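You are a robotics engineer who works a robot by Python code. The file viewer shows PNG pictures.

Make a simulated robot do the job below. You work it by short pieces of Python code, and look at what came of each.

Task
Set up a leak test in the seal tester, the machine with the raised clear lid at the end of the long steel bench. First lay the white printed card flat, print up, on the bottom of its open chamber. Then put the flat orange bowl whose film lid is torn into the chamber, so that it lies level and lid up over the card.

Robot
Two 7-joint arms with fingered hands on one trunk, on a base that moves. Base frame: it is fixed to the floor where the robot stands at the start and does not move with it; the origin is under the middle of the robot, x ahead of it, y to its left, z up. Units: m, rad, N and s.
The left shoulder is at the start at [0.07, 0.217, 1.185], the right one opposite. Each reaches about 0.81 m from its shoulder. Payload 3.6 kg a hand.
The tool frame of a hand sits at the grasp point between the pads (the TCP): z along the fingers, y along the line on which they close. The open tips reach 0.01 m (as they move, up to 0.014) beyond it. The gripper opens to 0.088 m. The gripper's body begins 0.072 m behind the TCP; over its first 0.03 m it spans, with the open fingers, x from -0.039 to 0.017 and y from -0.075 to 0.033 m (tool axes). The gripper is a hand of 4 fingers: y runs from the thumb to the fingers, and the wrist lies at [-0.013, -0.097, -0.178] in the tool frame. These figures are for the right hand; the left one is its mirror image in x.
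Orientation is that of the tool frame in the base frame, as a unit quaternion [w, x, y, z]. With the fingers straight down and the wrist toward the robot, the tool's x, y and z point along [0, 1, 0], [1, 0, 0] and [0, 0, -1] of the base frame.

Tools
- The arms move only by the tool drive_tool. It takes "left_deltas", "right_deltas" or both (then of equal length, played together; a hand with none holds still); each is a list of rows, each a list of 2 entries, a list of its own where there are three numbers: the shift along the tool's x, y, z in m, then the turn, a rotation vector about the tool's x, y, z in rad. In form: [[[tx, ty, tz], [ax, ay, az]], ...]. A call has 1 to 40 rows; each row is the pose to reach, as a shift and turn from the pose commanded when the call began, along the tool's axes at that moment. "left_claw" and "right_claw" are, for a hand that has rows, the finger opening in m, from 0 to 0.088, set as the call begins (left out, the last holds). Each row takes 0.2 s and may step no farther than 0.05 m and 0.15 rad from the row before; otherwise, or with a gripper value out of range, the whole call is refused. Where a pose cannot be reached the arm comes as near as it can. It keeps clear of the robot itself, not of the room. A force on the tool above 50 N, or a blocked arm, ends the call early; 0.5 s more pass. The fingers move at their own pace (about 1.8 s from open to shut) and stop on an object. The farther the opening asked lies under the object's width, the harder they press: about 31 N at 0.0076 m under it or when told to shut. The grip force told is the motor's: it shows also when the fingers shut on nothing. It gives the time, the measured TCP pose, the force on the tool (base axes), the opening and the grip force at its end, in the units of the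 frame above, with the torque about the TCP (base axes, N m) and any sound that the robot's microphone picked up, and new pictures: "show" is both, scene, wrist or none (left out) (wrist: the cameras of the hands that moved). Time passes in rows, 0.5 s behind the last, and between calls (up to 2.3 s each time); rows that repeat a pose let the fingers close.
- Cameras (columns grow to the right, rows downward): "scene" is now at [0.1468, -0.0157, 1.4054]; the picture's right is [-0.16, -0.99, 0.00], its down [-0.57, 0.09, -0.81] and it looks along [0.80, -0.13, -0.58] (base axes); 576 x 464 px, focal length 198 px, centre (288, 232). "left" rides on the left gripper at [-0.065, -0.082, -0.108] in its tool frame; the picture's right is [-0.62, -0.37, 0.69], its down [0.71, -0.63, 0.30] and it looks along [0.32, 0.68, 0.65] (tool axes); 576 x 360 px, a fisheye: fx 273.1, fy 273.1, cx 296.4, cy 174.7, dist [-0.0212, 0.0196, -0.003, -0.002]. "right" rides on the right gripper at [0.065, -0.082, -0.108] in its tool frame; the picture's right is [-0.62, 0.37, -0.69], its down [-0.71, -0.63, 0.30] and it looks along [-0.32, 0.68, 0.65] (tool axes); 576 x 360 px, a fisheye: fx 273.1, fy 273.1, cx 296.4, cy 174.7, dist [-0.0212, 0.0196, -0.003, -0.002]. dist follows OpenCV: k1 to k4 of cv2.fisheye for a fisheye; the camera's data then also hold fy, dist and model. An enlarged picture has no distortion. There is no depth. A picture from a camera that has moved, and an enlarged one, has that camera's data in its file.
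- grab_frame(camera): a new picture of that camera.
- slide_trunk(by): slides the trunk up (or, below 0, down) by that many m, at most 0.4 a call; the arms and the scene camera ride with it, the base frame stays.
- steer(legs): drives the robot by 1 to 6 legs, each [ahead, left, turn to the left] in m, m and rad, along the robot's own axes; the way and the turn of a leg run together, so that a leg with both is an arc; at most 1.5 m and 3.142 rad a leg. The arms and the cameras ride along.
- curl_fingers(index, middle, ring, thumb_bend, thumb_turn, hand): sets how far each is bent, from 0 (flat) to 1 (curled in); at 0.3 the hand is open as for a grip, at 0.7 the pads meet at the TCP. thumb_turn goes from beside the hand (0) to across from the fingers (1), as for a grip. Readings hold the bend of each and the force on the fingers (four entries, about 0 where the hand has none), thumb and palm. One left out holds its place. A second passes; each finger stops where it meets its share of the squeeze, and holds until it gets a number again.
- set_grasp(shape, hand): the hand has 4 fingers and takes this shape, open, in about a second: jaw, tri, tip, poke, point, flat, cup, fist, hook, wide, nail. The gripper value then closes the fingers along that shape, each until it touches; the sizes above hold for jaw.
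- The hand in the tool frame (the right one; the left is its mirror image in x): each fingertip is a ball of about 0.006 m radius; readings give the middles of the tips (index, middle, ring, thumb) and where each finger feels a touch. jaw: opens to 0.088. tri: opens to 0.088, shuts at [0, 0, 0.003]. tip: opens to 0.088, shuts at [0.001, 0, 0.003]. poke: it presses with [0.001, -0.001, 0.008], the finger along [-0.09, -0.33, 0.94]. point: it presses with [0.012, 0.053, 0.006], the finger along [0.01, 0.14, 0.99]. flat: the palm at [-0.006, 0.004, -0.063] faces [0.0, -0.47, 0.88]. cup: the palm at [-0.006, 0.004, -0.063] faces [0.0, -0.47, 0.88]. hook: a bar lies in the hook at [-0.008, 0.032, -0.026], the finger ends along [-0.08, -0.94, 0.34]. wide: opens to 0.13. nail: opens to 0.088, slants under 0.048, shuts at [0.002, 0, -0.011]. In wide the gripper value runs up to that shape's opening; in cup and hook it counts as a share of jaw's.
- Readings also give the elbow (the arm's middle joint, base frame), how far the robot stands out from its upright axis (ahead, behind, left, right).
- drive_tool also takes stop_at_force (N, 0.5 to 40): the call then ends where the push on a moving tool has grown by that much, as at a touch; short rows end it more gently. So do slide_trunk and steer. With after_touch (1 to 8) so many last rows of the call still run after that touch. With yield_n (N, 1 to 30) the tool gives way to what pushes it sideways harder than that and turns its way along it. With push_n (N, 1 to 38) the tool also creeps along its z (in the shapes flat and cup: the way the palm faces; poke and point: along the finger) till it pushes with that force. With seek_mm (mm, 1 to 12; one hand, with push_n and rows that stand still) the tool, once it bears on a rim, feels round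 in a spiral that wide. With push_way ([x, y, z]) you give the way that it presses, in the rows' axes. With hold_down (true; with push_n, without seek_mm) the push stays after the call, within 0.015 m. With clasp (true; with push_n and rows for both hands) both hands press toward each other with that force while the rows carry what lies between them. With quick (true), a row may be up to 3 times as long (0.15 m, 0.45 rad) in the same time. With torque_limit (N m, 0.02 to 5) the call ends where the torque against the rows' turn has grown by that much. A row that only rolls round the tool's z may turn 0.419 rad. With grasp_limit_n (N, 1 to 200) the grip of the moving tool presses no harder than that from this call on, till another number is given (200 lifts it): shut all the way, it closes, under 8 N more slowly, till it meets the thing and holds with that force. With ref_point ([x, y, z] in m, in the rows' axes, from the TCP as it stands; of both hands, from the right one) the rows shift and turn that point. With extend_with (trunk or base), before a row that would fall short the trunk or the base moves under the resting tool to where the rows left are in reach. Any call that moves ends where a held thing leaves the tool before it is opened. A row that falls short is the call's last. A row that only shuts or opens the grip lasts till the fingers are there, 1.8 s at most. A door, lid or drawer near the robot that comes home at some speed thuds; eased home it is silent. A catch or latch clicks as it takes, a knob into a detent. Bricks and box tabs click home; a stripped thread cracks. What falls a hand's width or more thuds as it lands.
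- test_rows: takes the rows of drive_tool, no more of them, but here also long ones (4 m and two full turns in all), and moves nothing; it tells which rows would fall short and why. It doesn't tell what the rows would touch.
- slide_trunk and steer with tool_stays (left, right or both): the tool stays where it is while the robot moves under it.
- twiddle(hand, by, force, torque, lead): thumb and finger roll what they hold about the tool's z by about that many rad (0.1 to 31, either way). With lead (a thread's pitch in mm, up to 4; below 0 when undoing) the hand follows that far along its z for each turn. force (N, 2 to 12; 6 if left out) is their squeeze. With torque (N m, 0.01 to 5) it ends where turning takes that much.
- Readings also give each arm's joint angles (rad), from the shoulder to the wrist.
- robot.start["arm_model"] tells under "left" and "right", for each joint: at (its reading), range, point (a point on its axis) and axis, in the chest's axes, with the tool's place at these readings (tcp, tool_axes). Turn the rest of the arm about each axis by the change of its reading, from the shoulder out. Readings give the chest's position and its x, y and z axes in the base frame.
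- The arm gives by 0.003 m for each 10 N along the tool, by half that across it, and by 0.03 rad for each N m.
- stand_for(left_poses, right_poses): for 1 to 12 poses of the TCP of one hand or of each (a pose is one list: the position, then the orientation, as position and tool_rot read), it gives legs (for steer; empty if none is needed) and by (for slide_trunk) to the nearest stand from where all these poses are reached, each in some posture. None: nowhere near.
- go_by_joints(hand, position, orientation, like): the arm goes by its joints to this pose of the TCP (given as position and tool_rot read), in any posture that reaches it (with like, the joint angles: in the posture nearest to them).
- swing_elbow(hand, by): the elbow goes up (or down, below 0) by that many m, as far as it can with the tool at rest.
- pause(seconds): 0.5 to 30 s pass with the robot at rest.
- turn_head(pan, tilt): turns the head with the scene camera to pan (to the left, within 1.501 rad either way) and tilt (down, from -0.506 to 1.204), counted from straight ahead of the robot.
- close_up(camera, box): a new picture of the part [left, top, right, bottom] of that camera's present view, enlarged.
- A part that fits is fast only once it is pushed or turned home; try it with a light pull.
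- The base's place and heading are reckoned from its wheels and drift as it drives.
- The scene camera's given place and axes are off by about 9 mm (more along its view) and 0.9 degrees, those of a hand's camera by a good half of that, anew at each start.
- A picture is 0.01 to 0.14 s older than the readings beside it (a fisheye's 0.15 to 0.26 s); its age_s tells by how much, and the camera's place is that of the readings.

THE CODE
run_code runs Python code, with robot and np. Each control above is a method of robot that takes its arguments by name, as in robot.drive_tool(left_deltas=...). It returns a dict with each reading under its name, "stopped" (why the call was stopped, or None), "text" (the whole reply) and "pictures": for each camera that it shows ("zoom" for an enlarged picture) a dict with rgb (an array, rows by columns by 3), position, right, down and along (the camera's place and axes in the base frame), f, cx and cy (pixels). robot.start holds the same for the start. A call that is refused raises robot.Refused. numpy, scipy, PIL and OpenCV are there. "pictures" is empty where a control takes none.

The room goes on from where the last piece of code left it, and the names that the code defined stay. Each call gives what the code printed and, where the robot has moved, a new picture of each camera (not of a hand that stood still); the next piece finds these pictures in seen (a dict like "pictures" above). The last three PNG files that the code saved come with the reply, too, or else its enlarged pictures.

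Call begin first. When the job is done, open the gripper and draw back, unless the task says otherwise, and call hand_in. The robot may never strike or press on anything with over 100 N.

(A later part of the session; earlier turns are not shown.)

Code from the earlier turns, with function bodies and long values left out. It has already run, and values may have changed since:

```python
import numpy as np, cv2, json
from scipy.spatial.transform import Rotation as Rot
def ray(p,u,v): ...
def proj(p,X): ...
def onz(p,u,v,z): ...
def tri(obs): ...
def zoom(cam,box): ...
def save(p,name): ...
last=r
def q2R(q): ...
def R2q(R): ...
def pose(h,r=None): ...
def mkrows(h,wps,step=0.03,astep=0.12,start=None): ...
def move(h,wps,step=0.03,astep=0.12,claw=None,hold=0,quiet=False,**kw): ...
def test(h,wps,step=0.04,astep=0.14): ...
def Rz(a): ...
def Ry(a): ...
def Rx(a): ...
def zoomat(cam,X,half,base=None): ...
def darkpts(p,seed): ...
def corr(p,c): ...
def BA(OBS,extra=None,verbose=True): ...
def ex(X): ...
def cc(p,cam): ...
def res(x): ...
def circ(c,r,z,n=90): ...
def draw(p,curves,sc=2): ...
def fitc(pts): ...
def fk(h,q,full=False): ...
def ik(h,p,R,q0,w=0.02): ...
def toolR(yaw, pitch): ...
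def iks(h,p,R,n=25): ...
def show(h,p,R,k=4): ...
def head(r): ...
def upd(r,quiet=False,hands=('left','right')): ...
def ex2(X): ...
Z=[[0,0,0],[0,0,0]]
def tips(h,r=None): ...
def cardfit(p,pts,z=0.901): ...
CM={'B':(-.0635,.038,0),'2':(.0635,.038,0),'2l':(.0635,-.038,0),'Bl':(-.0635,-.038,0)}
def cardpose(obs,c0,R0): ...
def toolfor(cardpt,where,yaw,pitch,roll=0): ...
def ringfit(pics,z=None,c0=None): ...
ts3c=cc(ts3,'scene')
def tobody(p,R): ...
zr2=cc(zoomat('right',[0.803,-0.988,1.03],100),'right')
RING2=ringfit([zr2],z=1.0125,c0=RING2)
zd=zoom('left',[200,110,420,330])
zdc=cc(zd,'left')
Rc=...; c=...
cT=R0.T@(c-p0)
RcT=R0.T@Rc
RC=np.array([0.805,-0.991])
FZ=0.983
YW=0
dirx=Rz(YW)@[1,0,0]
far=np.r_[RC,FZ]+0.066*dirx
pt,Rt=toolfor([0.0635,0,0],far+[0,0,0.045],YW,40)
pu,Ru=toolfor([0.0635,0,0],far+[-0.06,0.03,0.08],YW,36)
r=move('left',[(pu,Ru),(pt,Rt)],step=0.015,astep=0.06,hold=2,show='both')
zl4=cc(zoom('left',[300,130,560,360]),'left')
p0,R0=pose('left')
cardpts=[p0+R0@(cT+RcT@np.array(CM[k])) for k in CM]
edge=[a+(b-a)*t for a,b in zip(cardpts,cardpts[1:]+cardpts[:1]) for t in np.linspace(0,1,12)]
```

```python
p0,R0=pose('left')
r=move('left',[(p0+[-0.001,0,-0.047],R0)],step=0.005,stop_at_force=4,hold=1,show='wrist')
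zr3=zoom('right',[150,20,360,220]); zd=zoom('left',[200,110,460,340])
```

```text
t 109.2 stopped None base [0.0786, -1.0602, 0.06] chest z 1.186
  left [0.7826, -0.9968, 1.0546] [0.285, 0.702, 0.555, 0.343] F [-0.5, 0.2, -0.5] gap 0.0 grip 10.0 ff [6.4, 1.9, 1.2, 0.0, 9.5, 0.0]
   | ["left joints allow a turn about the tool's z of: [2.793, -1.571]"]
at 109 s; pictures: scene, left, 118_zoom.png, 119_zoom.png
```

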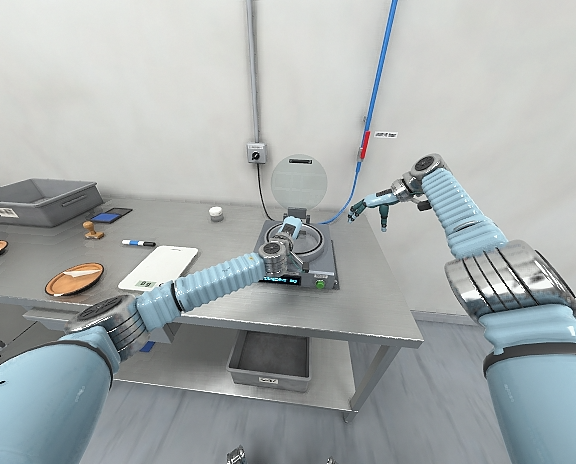

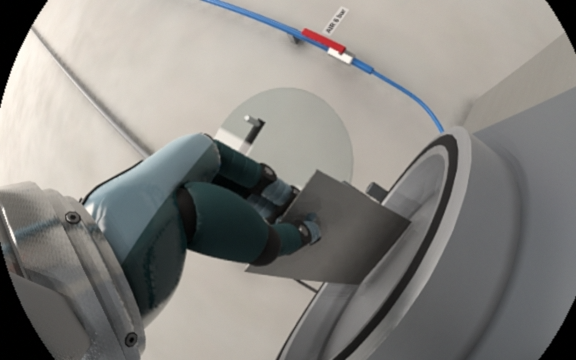

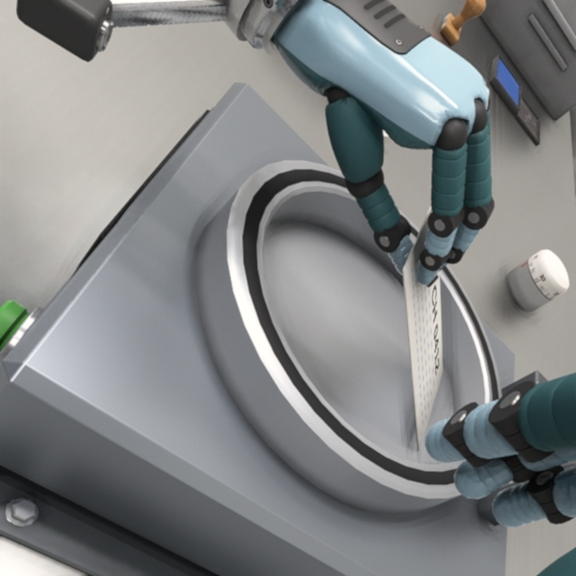

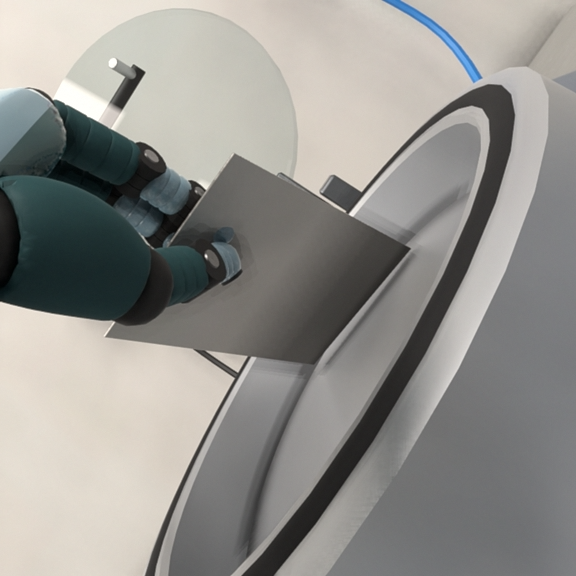

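```python
p0,R0=pose('left')
r=move('left',[(p0+[-0.006,0,-0.010],Ry(4)@R0)],step=0.003,stop_at_force=4,hold=1)
r=upd(robot.curl_fingers(index=0.5,middle=0.5,ring=0.5,hand='left'),hands=('left',))
print(r['left_bend'],r['left_fingertips'])
zr3=zoom('right',[150,20,360,220]); zd=zoom('left',[200,110,460,340])
```

```text
t 110.5 stopped None base [0.0786, -1.0602, 0.06] chest z 1.186
  left [0.7765, -0.997, 1.0455] [0.268, 0.712, 0.565, 0.319] F [-0.1, 0.0, -0.3] gap 0.0 grip 9.7 ff [6.8, 2.2, 0.9, 0.1, 9.8, 0.1]
   | ["left joints allow a turn about the tool's z of: [2.793, -1.571]"]
t 111.8 stopped None base [0.0786, -1.0602, 0.06] chest z 1.186
  left [0.7752, -0.9969, 1.0454] [0.269, 0.712, 0.565, 0.318] F [0.1, 0.6, -0.7] gap 0.0054 grip 0.1 ff [0.1, 0.1, 0.1, 0.0, 0.0, 0.1]
   | []
[0.63, 0.65, 0.65, 0.68, 1.0] [[-0.0042, 0.0143, 0.0029], [0.009, 0.0118, 0.0032], [0.0224, 0.0114, 0.0012], [0.0003, -0.0054, 0.002]]
at 112 s; pictures: scene, left, 123_zoom.png, 124_zoom.png
```

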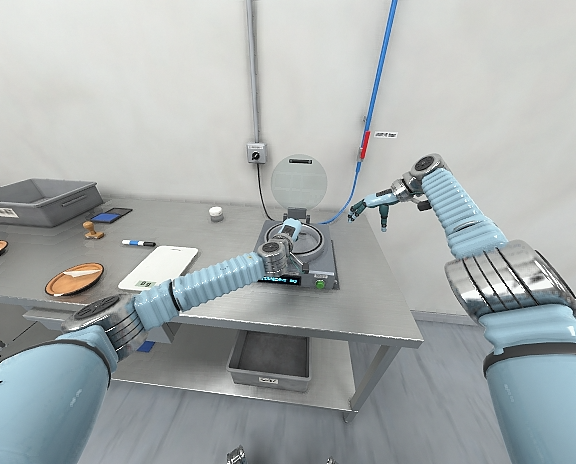

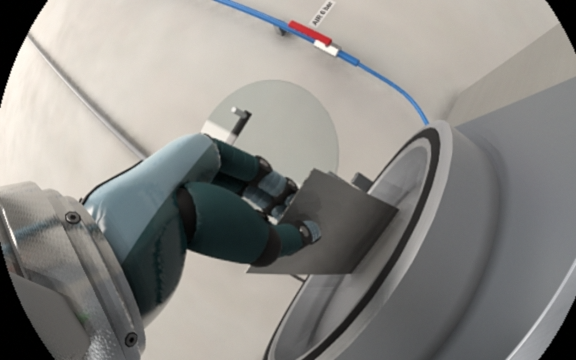

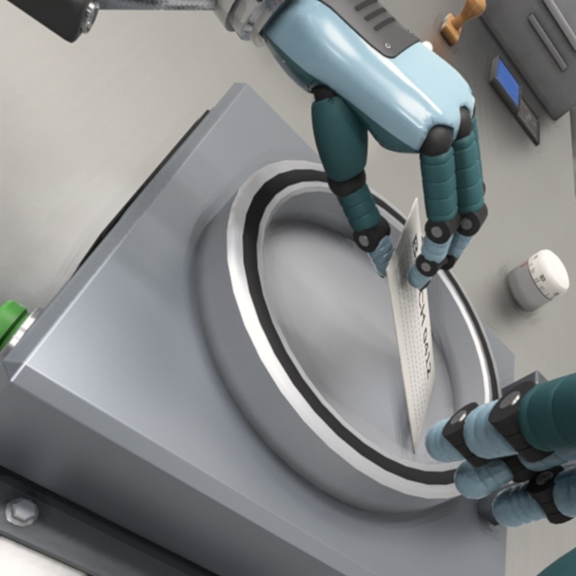

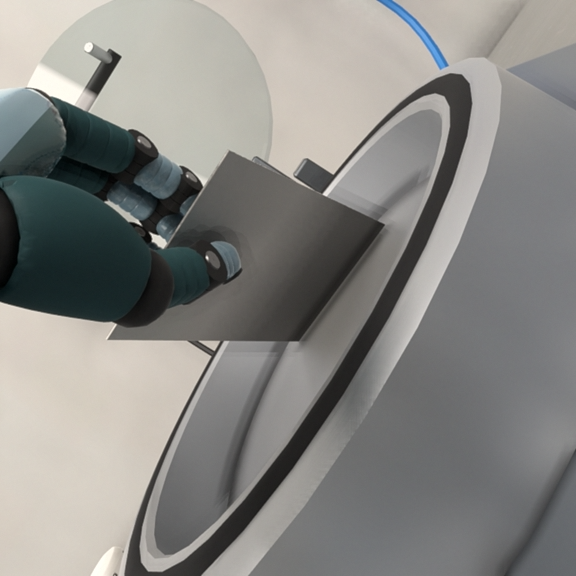

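```python
r=upd(robot.pause(seconds=1.5),quiet=True); print(r['left_bend'],tips('left'))
p0,R0=pose('left'); th=np.array(r['left_fingertips'][3])
R1=Ry(22)@R0
p1=np.array([0.760,tips('left')[3][1],1.022])-R1@th
r=move('left',[(p1,R1)],step=0.003,astep=0.03,stop_at_force=4,hold=1)
print(tips('left'))
zr3=zoom('right',[150,20,360,220]); zd=zoom('left',[200,110,460,340])
```

```text
[0.5, 0.51, 0.51, 0.69, 1.0] [[ 0.7948 -1.0085  1.0639]
 [ 0.7961 -0.9934  1.0657]
 [ 0.7967 -0.98    1.069 ]
 [ 0.7717 -0.9952  1.0382]]
t 116.2 stopped None base [0.0786, -1.0602, 0.06] chest z 1.186
  left [0.7676, -0.9981, 1.0282] [0.154, 0.761, 0.604, 0.179] F [-0.3, -0.3, -0.2] gap 0.0196 grip 0.1 ff [0.1, 0.0, 0.1, 0.0, 0.1, 0.1]
   | ["left joints allow a turn about the tool's z of: [1.745, -1.571]"]
[[ 0.7927 -1.0099  1.038 ]
 [ 0.7946 -0.9948  1.0393]
 [ 0.7959 -0.9815  1.0431]
 [ 0.7617 -0.9965  1.0229]]
at 116 s; pictures: scene, left, 128_zoom.png, 129_zoom.png
```

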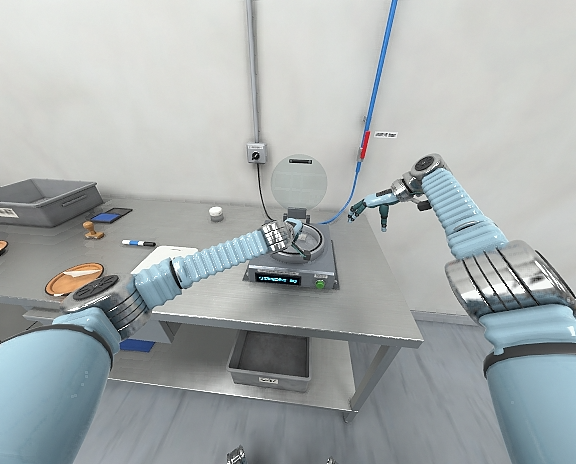

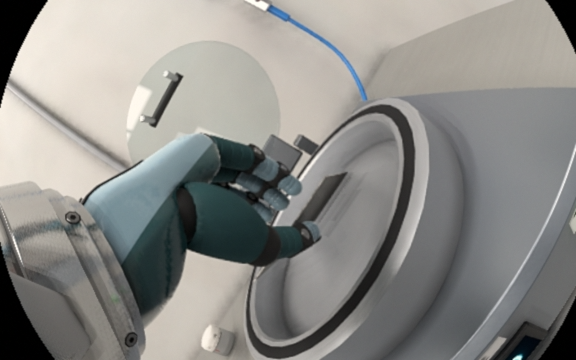

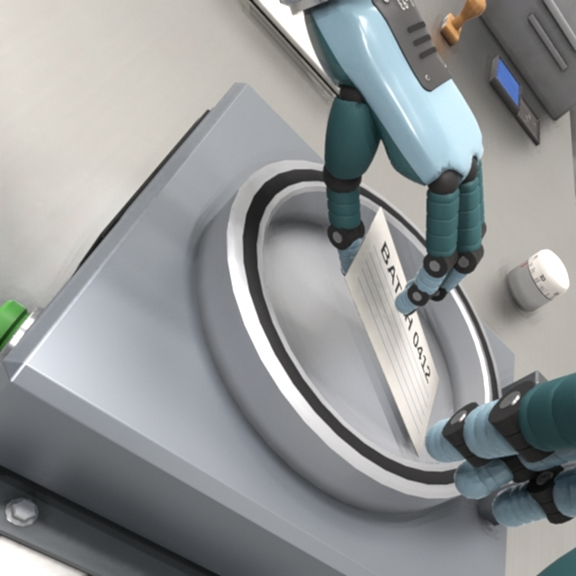

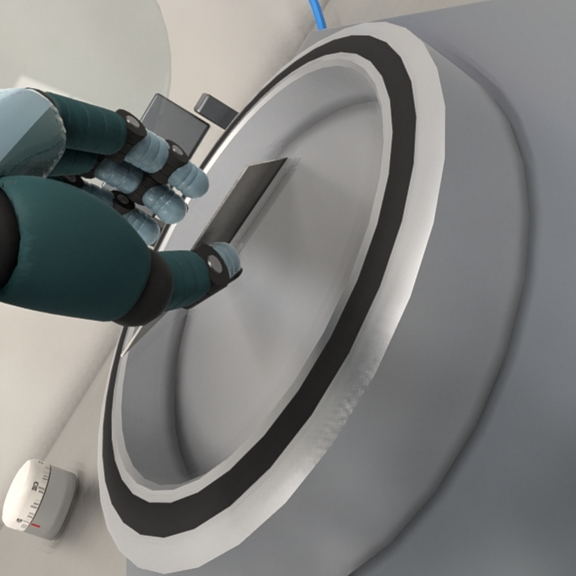

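```python
p0,R0=pose('left'); th=np.array(r['left_fingertips'][3])
R1=Ry(12)@R0
p1=np.array([0.747,-0.9965,1.008])-R1@th
r=move('left',[(p1,R1)],step=0.002,astep=0.03,stop_at_force=4,hold=1)
print(tips('left'))
zr3=zoom('right',[150,20,360,220]); zd=zoom('left',[200,90,460,340])
```

```text
t 118.9 stopped None base [0.0786, -1.0602, 0.06] chest z 1.186
  left [0.753, -0.9968, 1.0125] [0.09, 0.775, 0.618, 0.097] F [0.3, 0.4, 0.2] gap 0.0196 grip 0.0 ff [0.0, 0.0, 0.0, 0.0, 0.0, 0.0]
   | ["left joints allow a turn about the tool's z of: [1.396, -1.396]"]
[[ 0.7796 -1.0085  1.0168]
 [ 0.7817 -0.9935  1.0176]
 [ 0.7838 -0.9801  1.0211]
 [ 0.7461 -0.9952  1.0085]]
at 119 s; pictures: scene, left, 132_zoom.png, 133_zoom.png
```

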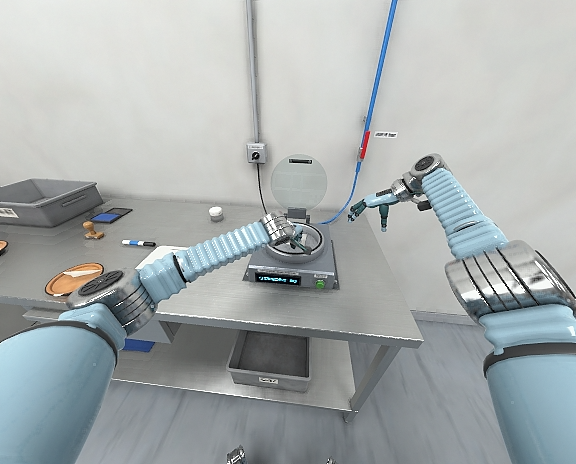

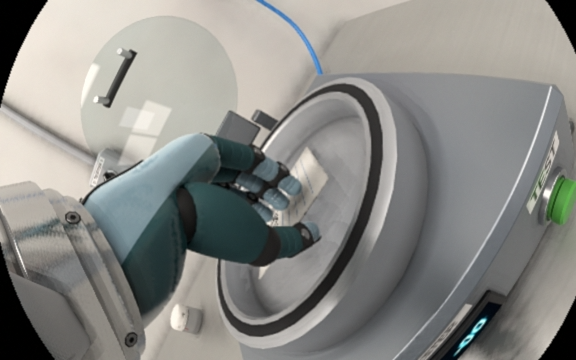

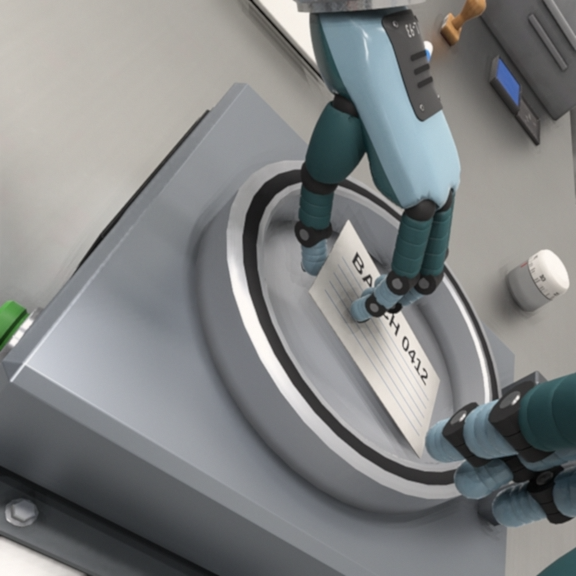

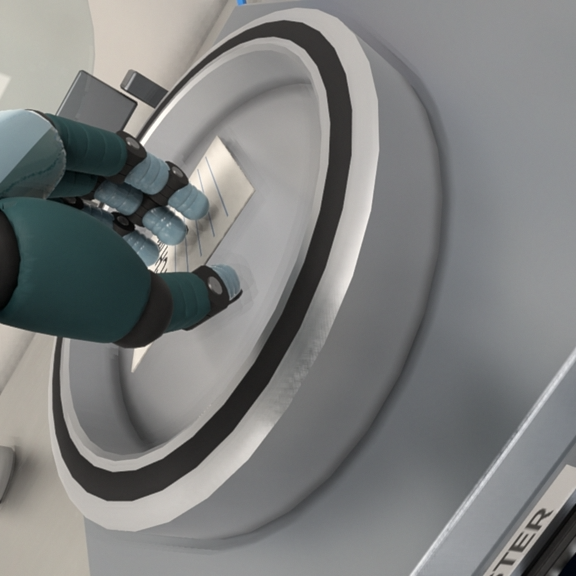

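```python
p0,R0=pose('left'); th=np.array(r['left_fingertips'][3])
R1=Ry(8)@R0
p1=np.array([0.7385,-0.9955,1.000])-R1@th
r=move('left',[(p1,R1)],step=0.002,astep=0.03,stop_at_force=3,hold=1)
print(tips('left'))
zr3=zoom('right',[150,20,360,220]); zd=zoom('left',[200,90,460,340])
```

```text
t 120.5 stopped None base [0.0786, -1.0602, 0.06] chest z 1.186
  left [0.7466, -0.9973, 1.0017] [0.046, 0.779, 0.624, 0.043] F [0.1, 0.4, -0.8] gap 0.0196 grip 0.0 ff [0.0, 0.0, 0.1, 0.1, 0.0, 0.1]
   | ["left joints allow a turn about the tool's z of: [1.222, -1.396]"]
[[ 0.7736 -1.009   1.0023]
 [ 0.7757 -0.9939  1.0028]
 [ 0.7782 -0.9805  1.006 ]
 [ 0.7392 -0.9957  0.9987]]
at 121 s; pictures: scene, left, 136_zoom.png, 137_zoom.png
```

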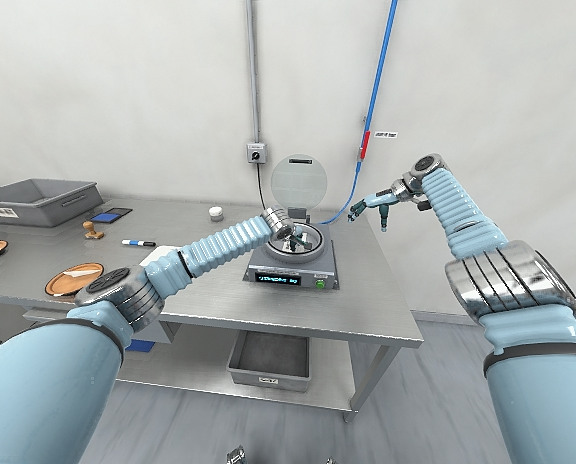

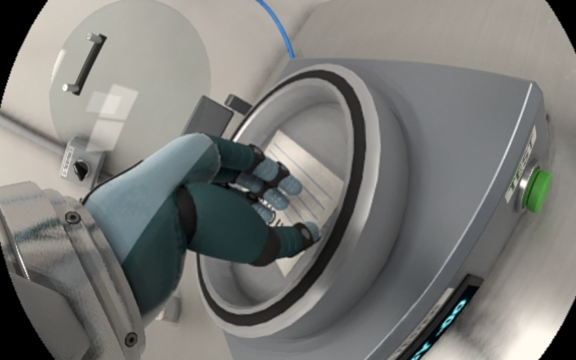

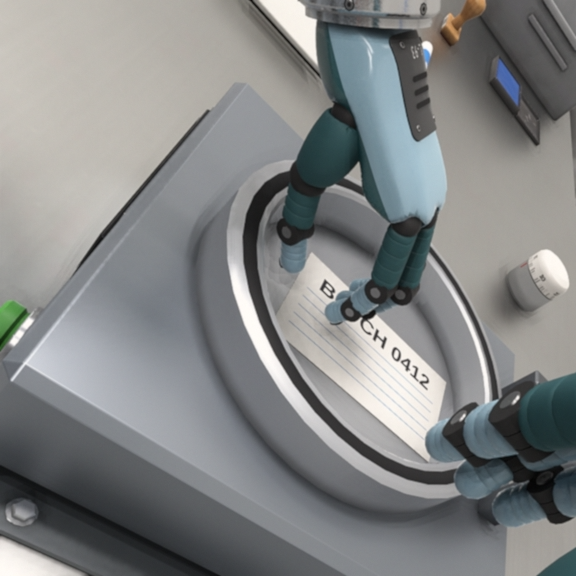

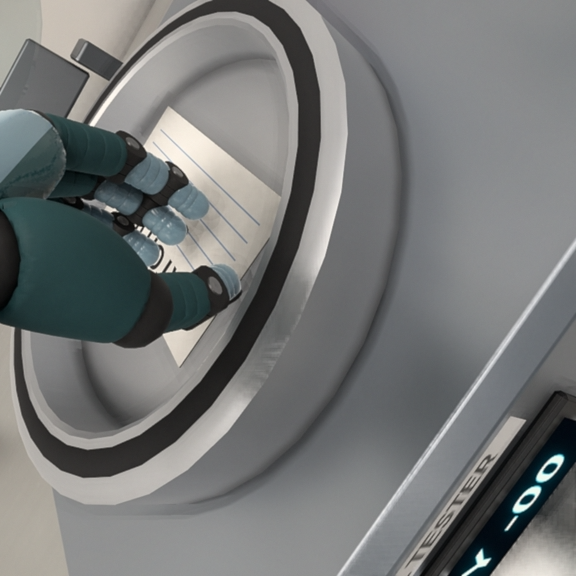

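```python
p0,R0=pose('left')
r=move('left',[(p0+[0.005,0,0.012],R0),([0.80,-0.996,1.014],toolR(8,90)),([0.80,-0.996,1.003],toolR(8,90))],step=0.006,hold=2,quiet=True)
r=upd(robot.drive_tool(left_deltas=[Z]*12,push_n=3),hands=('left',)); print(tips('left'))
p0,R0=pose('left')
r=move('left',[(p0+[0,0,0.02],R0)],step=0.005,quiet=True)
r=move('left',[(p0+[0,0,0.07],R0),([0.70,-0.90,1.12],toolR(0,85))],step=0.02,hold=3,show='wrist')
zr3=zoom('right',[180,30,360,210]); zd=zoomat('left',[0.805,-0.991,0.99],95); zs3=zoom('scene',[250,205,340,277])
```

```text
t 126.5 stopped None base [0.0786, -1.0602, 0.06] chest z 1.1857
  left [0.8, -0.9955, 0.9927] [0.002, 0.657, 0.754, -0.001] F [0.5, 0.7, 2.9] gap 0.0195 grip 1.8 ff [0.6, 0.1, 0.1, 0.1, 2.7, 0.0]
   | ["left joints allow a turn about the tool's z of: [0.698, -0.175]"]
[[ 0.8292 -0.997   0.9898]
 [ 0.826  -0.9821  0.9902]
 [ 0.8241 -0.9687  0.9932]
 [ 0.7946 -0.9959  0.9904]]
t 130.8 stopped None base [0.0786, -1.0602, 0.06] chest z 1.1859
  left [0.6981, -0.8996, 1.1202] [0.03, 0.706, 0.707, 0.032] F [-0.7, -0.1, 0.6] gap 0.02 grip 0.1 ff [0.0, 0.1, 0.0, 0.1, 0.1, 0.1]
   | ["left joints allow a turn about the tool's z of: [1.745, -1.92]"]
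at 131 s; pictures: scene, left, 143_zoom.png, 145_zoom.png, 146_zoom.png
```

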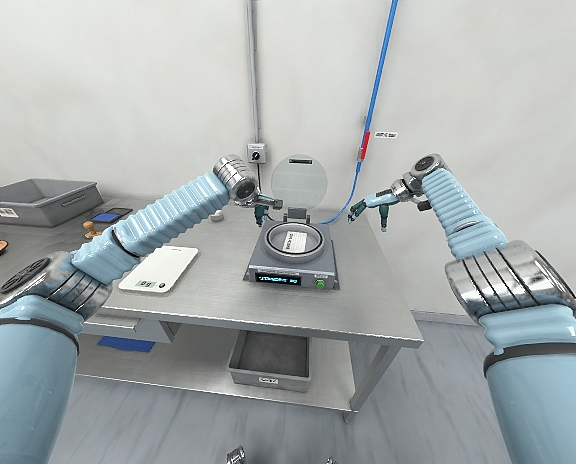

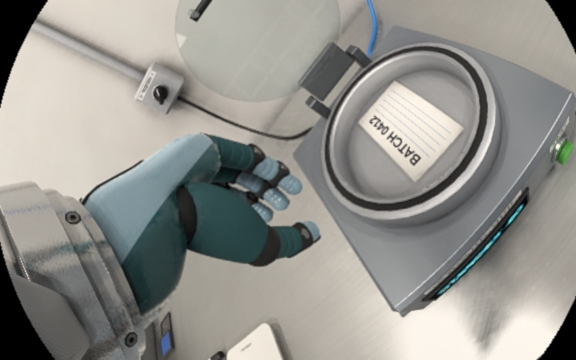

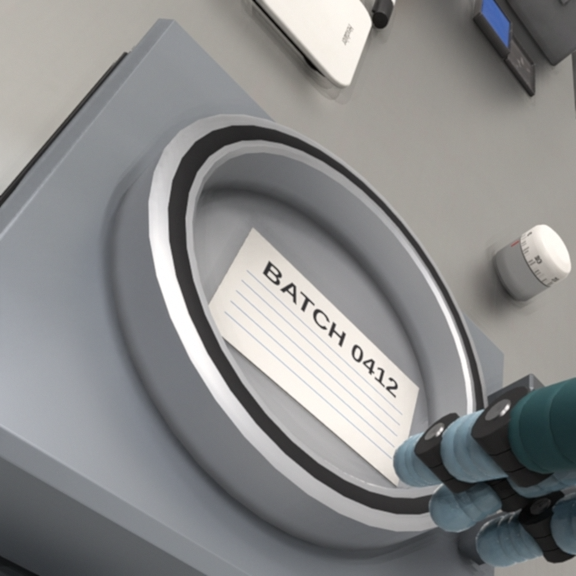

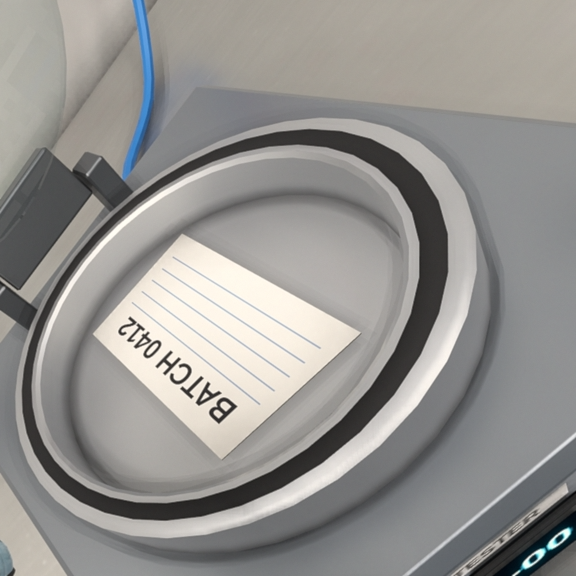

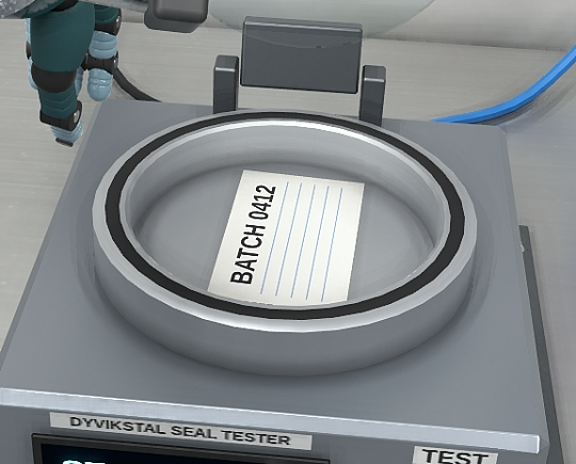

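```python
zdc=cc(zd,'left')
cardfit(zdc,{'B':(222,459),'2':(94,333),'2l':(183,235),'Bl':(361,333)},0.983)
pts=[onz(zdc,u,v,1.0125) for u,v in [(432,260),(400,165),(310,136),(200,165),(80,255),(30,380),(60,475),(170,510),(290,475),(395,370)]]
print(fitc(pts))
print(fitc([onz(zdc,u,v,0.982) for u,v in [(403,235),(370,205),(300,192),(220,205),(150,245),(95,315),(70,400),(85,460),(130,491)]]))
print(fitc([onz(zdc,u,v,1.011) for u,v in [(406,250),(380,185),(310,160),(200,178),(100,250),(45,350),(55,450),(130,492),(250,475),(350,400)]]))
```

```text
{'B': array([ 0.7508, -0.9541,  0.983 ]), '2': array([ 0.8764, -0.9563,  0.983 ]), '2l': array([ 0.8747, -1.0303,  0.983 ]), 'Bl': array([ 0.7498, -1.029 ,  0.983 ])} fit [ 0.8129 -0.9924 -0.8485] err 0.0011297804014555046
(array([ 0.8032, -0.9893,  0.0953]), np.float64(0.0011672739826854058))
(array([ 0.8072, -0.9909,  0.0873]), np.float64(0.0013232635063381382))
(array([ 0.8025, -0.9884,  0.0873]), np.float64(0.0007034250061022286))
at 131 s; pictures: none, as the robot has not moved
```

```python
p0,R0=pose('left')
r=move('left',[([0.62,-0.88,1.17],toolR(0,70))],step=0.02,hold=3,show='wrist')
la=zoom('left',[200,20,460,260]); lb=zoom('scene',[245,145,355,233])
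```

```text
t 132.8 stopped None base [0.0786, -1.0602, 0.06] chest z 1.1859
  left [0.6204, -0.8795, 1.1707] [0.121, 0.696, 0.697, 0.124] F [0.2, 0.6, 0.1] gap 0.02 grip 0.1 ff [0.0, 0.0, 0.1, 0.0, 0.0, 0.0]
   | ["left joints allow a turn about the tool's z of: [3.665, -2.443]"]
at 133 s; pictures: scene, left, 149_zoom.png, 150_zoom.png
```

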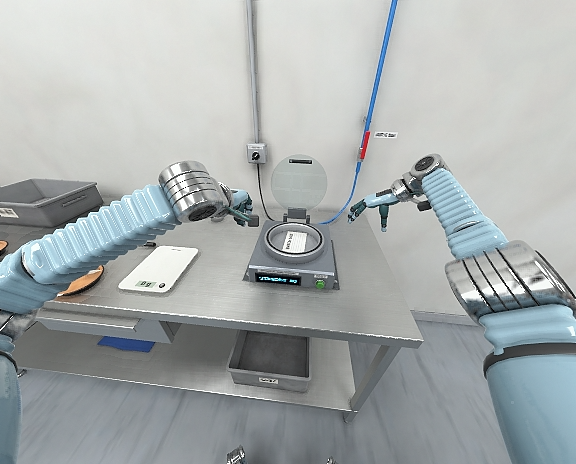

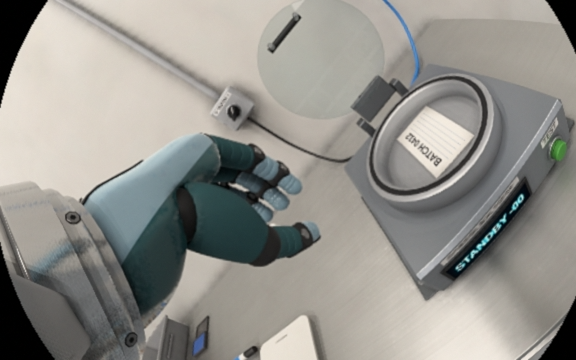

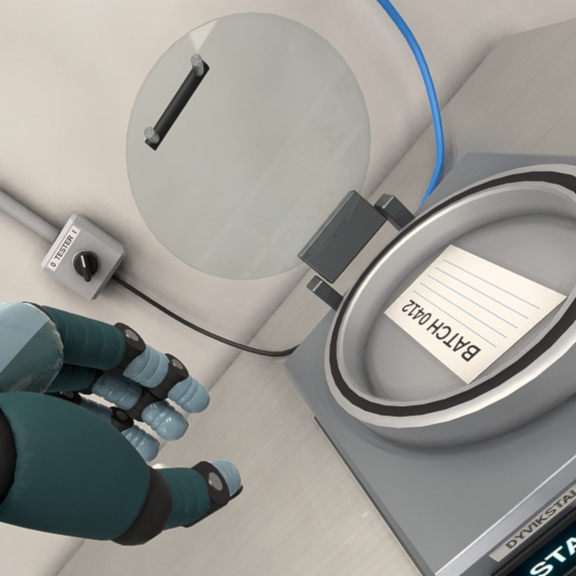

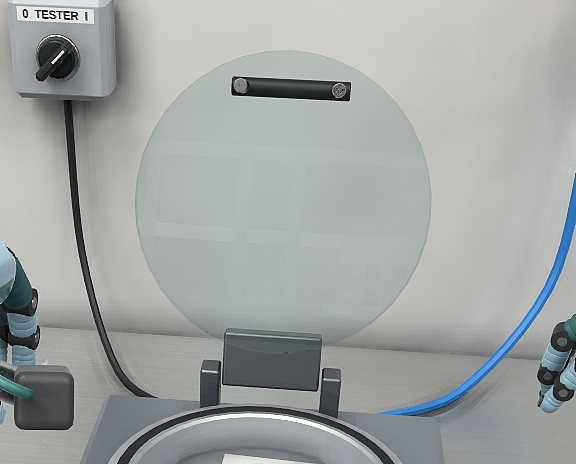

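```python
lac=cc(la,'left'); lbc=cc(lb,'scene')
for a,b in [((150,132),(240,86)),((196,60),(339,90)),((298,256),(226,328)),((354,190),(321,334))]: print(tri([(lac,*a),(lbc,*b)]))
r=move('right',[([0.70,-1.25,1.16],toolR(65,85)),([0.60,-1.25,1.20],toolR(45,80))],step=0.02)
r=upd(robot.set_grasp(shape='flat',hand='right'),quiet=True)
r=upd(robot.pause(seconds=2),quiet=True)
print(r['right_fingertips'],r['right_bend'],r['right_finger_gap'])
save(robot.grab_frame(camera='right')['pictures']['right'],'a.png')
```

```text
(array([ 1.0044, -0.942 ,  1.2239]), [np.float64(0.00016950307511814575), np.float64(0.0001695030751181839)])
(array([ 1.01  , -1.0146,  1.2242]), [np.float64(0.00044664452598026715), np.float64(0.0004466445259798903)])
(array([ 0.9622, -0.9426,  1.0454]), [np.float64(0.0008160258620374488), np.float64(0.0008160258620373153)])
(array([ 0.9531, -1.0191,  1.0507]), [np.float64(0.002038227326807347), np.float64(0.002038227326807455)])
t 135.5 stopped None base [0.0786, -1.0602, 0.06] chest z 1.1805
  right [0.5992, -1.2504, 1.1983] [0.035, 0.381, 0.921, 0.08] F [0.4, 0.4, -0.1] gap 0.0876 grip 0.0 ff [0.0, 0.0, 0.0, 0.0, 0.0, 0.0]
   | ["right joints allow a turn about the tool's z of: [3.316, -2.269]"]
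[[0.0093, 0.0793, -0.0178], [-0.0092, 0.0893, -0.0158], [-0.0284, 0.0812, -0.0203], [0.0338, 0.0474, -0.0389]] [0.0, 0.0, 0.01, 0.32, 0.0] 0.0
at 138 s; pictures: scene, right, a.png
```

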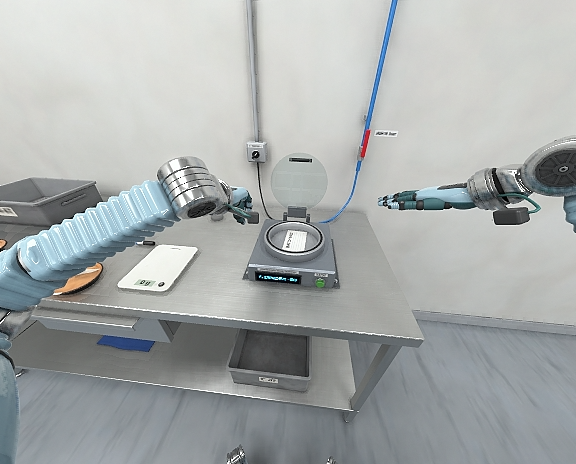

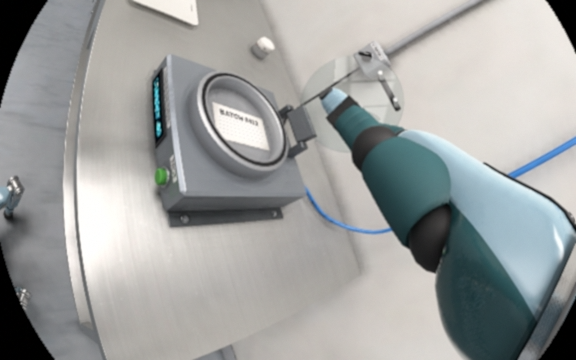

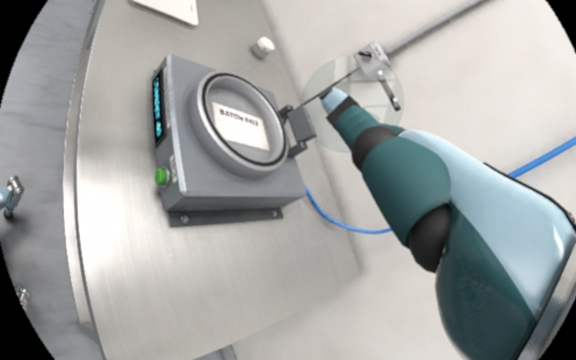

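```python
SAMP={}
for b in (0.05,0.1,0.15,0.2,0.3,0.4):
    robot.curl_fingers(index=b,middle=b,ring=b,hand='right'); r=upd(robot.pause(seconds=1.0),quiet=True)
    SAMP[b]=np.array(r['right_fingertips']); print(b,r['right_bend'],r['right_fingertips'])
def gripR(h,tilt,pitch=0,yaw=0):
    s=1 if h=='left' else -1   # outward = s*y
    t=np.radians(tilt)
    z=np.array([0,-s*np.sin(t),-np.cos(t)]); y=np.array([0,s*np.cos(t),-np.sin(t)])
    return Rz(yaw)@Ry(-pitch)@np.array([np.cross(y,z),y,z]).T
for h,sg in (('left',1),('right',-1)):
    R=gripR(h,65,5); tip=np.array([0.009*sg,0.073,-0.008])
    for c in ([0.62,0,-0.2],[0.5,0,-0.3]):
        show(h,np.array(c)+[0,sg*0.076,0]-R@tip,R,3)
print(last['left_joint angles'],last['right_joint angles'])
```

```text
0.05 [0.04, 0.06, 0.04, 0.32, 0.0] [[0.0095, 0.0761, -0.0144], [-0.0091, 0.0827, -0.0113], [-0.0268, 0.0775, -0.0148], [0.0349, 0.0476, -0.0396]]
0.1 [0.09, 0.1, 0.1, 0.33, 0.03] [[0.0079, 0.0726, -0.0111], [-0.0095, 0.0764, -0.0062], [-0.0261, 0.0726, -0.0102], [0.0349, 0.0476, -0.0396]]
0.15 [0.14, 0.15, 0.15, 0.33, 0.05] [[0.0068, 0.067, -0.0067], [-0.0093, 0.0723, -0.002], [-0.0246, 0.0676, -0.0083], [0.0349, 0.0476, -0.0396]]
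0.2 [0.2, 0.2, 0.2, 0.33, 0.13] [[0.0059, 0.0604, -0.0034], [-0.0087, 0.0647, -0.0004], [-0.0241, 0.0625, -0.0053], [0.0349, 0.0476, -0.0396]]
0.3 [0.3, 0.3, 0.3, 0.33, 0.14] [[0.0047, 0.0493, 0.0019], [-0.0096, 0.0498, 0.0032], [-0.0231, 0.0498, 0.0], [0.0349, 0.0476, -0.0396]]
0.4 [0.4, 0.4, 0.4, 0.33, 0.14] [[0.0048, 0.0391, 0.0037], [-0.0081, 0.0391, 0.0031], [-0.0239, 0.04, 0.0002], [0.0349, 0.0476, -0.0396]]
left [ 0.6235  0.0379 -0.1367] 11
    0.76 [ 1.62  0.53 -1.57  1.19 -1.19  1.25 -0.99] elbow [0.32 0.33 0.01]
    0.7 [ 1.54  0.53 -1.44  1.19 -1.29  1.31 -0.97] elbow [ 0.32  0.33 -0.  ]
    0.66 [ 1.8   0.51 -1.87  1.19  2.2  -1.13  2.09] elbow [0.32 0.33 0.05]
left [ 0.5035  0.0379 -0.2367] 16
    0.7 [ 1.14  0.83 -1.28  1.81 -1.62  1.17 -0.7 ] elbow [ 0.26  0.4  -0.08]
    0.7 [ 1.35  0.85 -1.53  1.81 -1.5   1.04 -0.7 ] elbow [ 0.27  0.41 -0.04]
    0.7 [ 0.93  0.76 -1.02  1.81 -1.75  1.31 -0.72] elbow [ 0.25  0.39 -0.12]
right [ 0.6235 -0.0379 -0.1367] 10
    0.79 [ 1.71  0.53 -1.72  1.19  2.07 -1.19  2.13] elbow [ 0.32 -0.33  0.03]
    0.76 [ 1.76  0.52 -1.8   1.19 -1.    1.16 -1.04] elbow [ 0.32 -0.33  0.04]
    0.74 [ 1.74  0.52 -1.78  1.19  2.12 -1.17  2.11] elbow [ 0.32 -0.33  0.04]
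right [ 0.5035 -0.0379 -0.2367] 17
    0.7 [ 1.04  0.8  -1.15  1.81 -1.68  1.24 -0.7 ] elbow [ 0.26 -0.4  -0.1 ]
    0.7 [ 1.4   0.85 -1.59  1.81 -1.47  1.01 -0.7 ] elbow [ 0.27 -0.41 -0.03]
    0.6 [ 0.81  0.69 -0.87  1.81 -1.83  1.4  -0.74] elbow [ 0.25 -0.38 -0.14]
[1.48, 0.946, -1.08, 2.075, 0.885, -1.421, 0.976] [1.285, 1.124, -0.681, 1.866, 1.649, -1.389, -0.017]
at 150 s; pictures: scene, right
```

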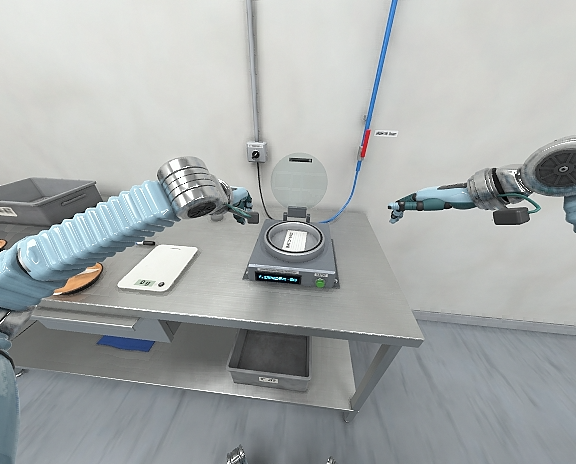

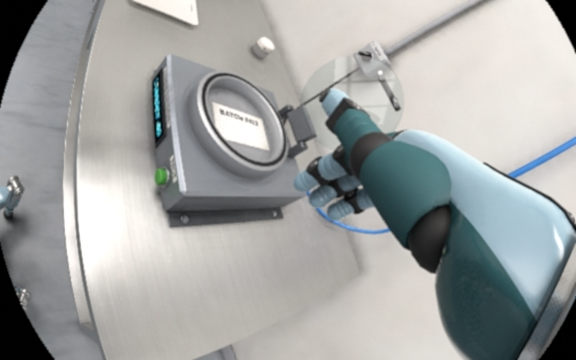

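```python
r=upd(robot.steer(legs=[[0.01,0.71,0]]))
r=upd(robot.turn_head(pan=0.0,tilt=0.8),quiet=True)
r=upd(robot.set_grasp(shape='flat',hand='left'),quiet=True)
for h in('left','right'): robot.curl_fingers(index=0.12,middle=0.12,ring=0.12,hand=h)
r=upd(robot.pause(seconds=2),quiet=True)
HD=np.degrees(r['robot x, y, heading'][2]); B0=np.array(r['robot x, y, heading'][:2]+[0])
def body(p): return B0+Rz(HD)@np.array(p)
for h,sg in (('left',1),('right',-1)):
    r=upd(robot.go_by_joints(hand=h,position=body([0.46,sg*0.17,1.15]).tolist(),orientation=R2q(gripR(h,65,5,HD)),like=[1.4,0.9,-1.5,1.9,1.6,-1.0,2.3]),hands=(h,))
    print(r[h+'_joint angles'],r[h+'_elbow'])
```

```text
t 159.5 stopped None base [0.0536, -0.3482, 0.053] chest z 1.1799
  left [0.5907, -0.1717, 1.17] [0.123, 0.697, 0.696, 0.121] F [-0.8, -0.5, -0.5] gap 0.02 grip 0.1 ff [0.1, 0.0, 0.0, 0.1, 0.0, 0.1]
  right [0.5678, -0.5411, 1.1989] [0.035, 0.382, 0.92, 0.08] F [0.0, -0.4, -1.0] gap 0.0376 grip 0.0 ff [0.0, 0.0, 0.0, 0.1, 0.0, 0.0]
   | []
t 168.0 stopped None base [0.0536, -0.3485, 0.053] chest z 1.186
  left [0.5045, -0.155, 1.1496] [0.051, -0.001, 0.842, -0.537] F [-0.8, -0.3, -0.6] gap 0.0301 grip 0.1 ff [0.0, 0.1, 0.1, 0.0, 0.0, 0.0]
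   | []
[1.545, 1.21, -1.173, 1.911, 2.002, -1.529, 2.323] [0.2195, 0.1286, 1.1958]
t 171.3 stopped None base [0.0536, -0.3485, 0.053] chest z 1.2067
  right [0.5225, -0.4933, 1.1501] [-0.537, 0.842, 0.047, 0.024] F [-0.5, 0.7, -0.3] gap 0.0307 grip 0.1 ff [0.0, 0.0, 0.0, 0.1, 0.0, 0.1]
   | []
[1.381, 1.218, -1.042, 1.943, 1.941, -1.522, 2.318] [0.2673, -0.8083, 1.2001]
at 171 s; pictures: scene, right, left
```

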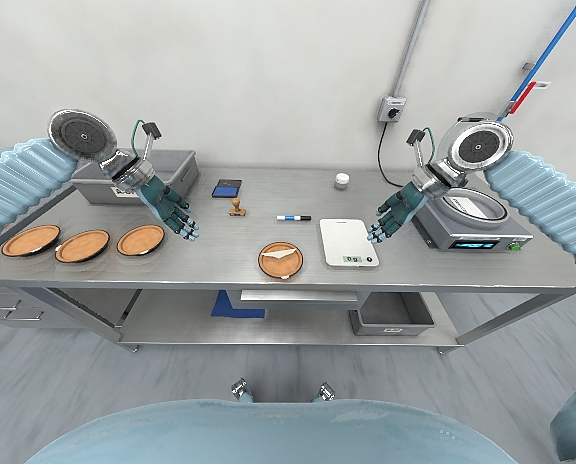

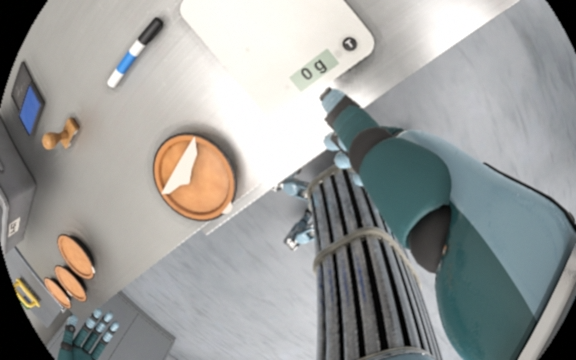

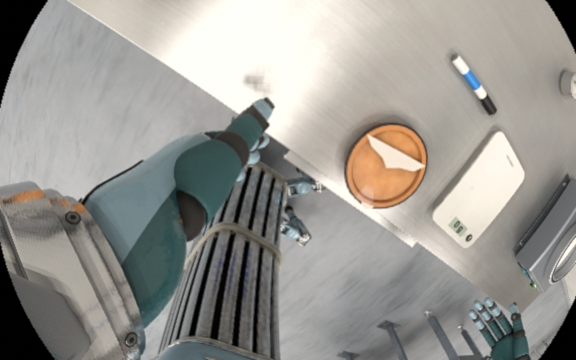

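```python
for h in('left','right'): print(h,last[h+'_bend'],last[h+'_fingertips']); print(tips(h))
y1=zoom('scene',[245,225,345,305]); y2=zoom('left',[330,110,445,225]); y3=zoom('right',[135,120,250,235])
```

```text
left [0.1, 0.12, 0.12, 0.34, 0.06] [[-0.0081, 0.0703, -0.0095], [0.0087, 0.0756, -0.0053], [0.0248, 0.0708, -0.0087], [-0.0335, 0.0474, -0.0383]]
[[ 0.5154 -0.1159  1.0903]
 [ 0.4993 -0.1184  1.0823]
 [ 0.4828 -0.1182  1.0867]
 [ 0.5369 -0.0982  1.1252]]
right [0.12, 0.12, 0.12, 0.34, 0.06] [[0.0084, 0.0699, -0.0103], [-0.0084, 0.0752, -0.0045], [-0.025, 0.0701, -0.0104], [0.0349, 0.0476, -0.0396]]
[[ 0.5383 -0.5315  1.0922]
 [ 0.5221 -0.5293  1.0834]
 [ 0.5051 -0.5334  1.089 ]
 [ 0.5626 -0.5473  1.1271]]
at 171 s; pictures: 179_zoom.png, 180_zoom.png, 181_zoom.png
```

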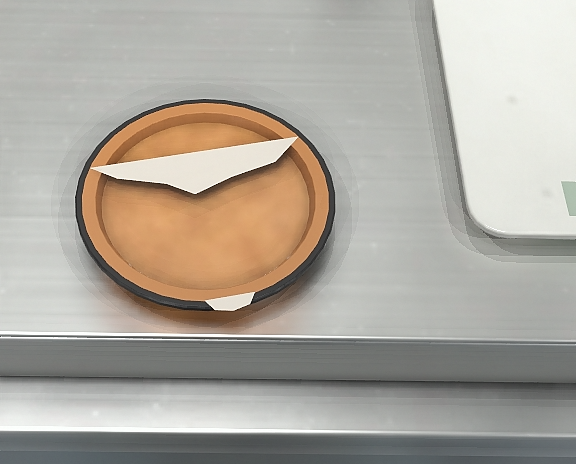

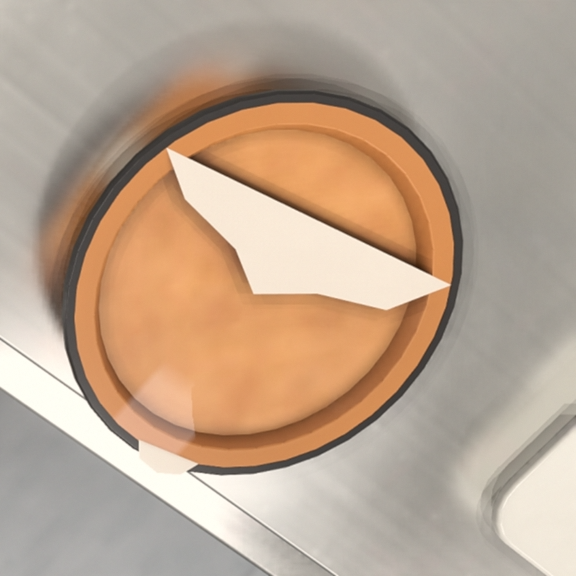

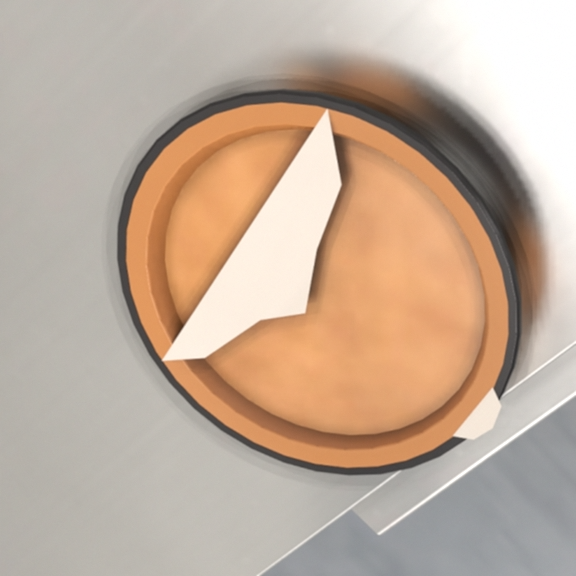

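```python
y4=zoom('scene',[130,170,220,250]); y5=zoom('scene',[350,170,440,250])
```

```text
at 171 s; pictures: 182_zoom.png, 183_zoom.png
```

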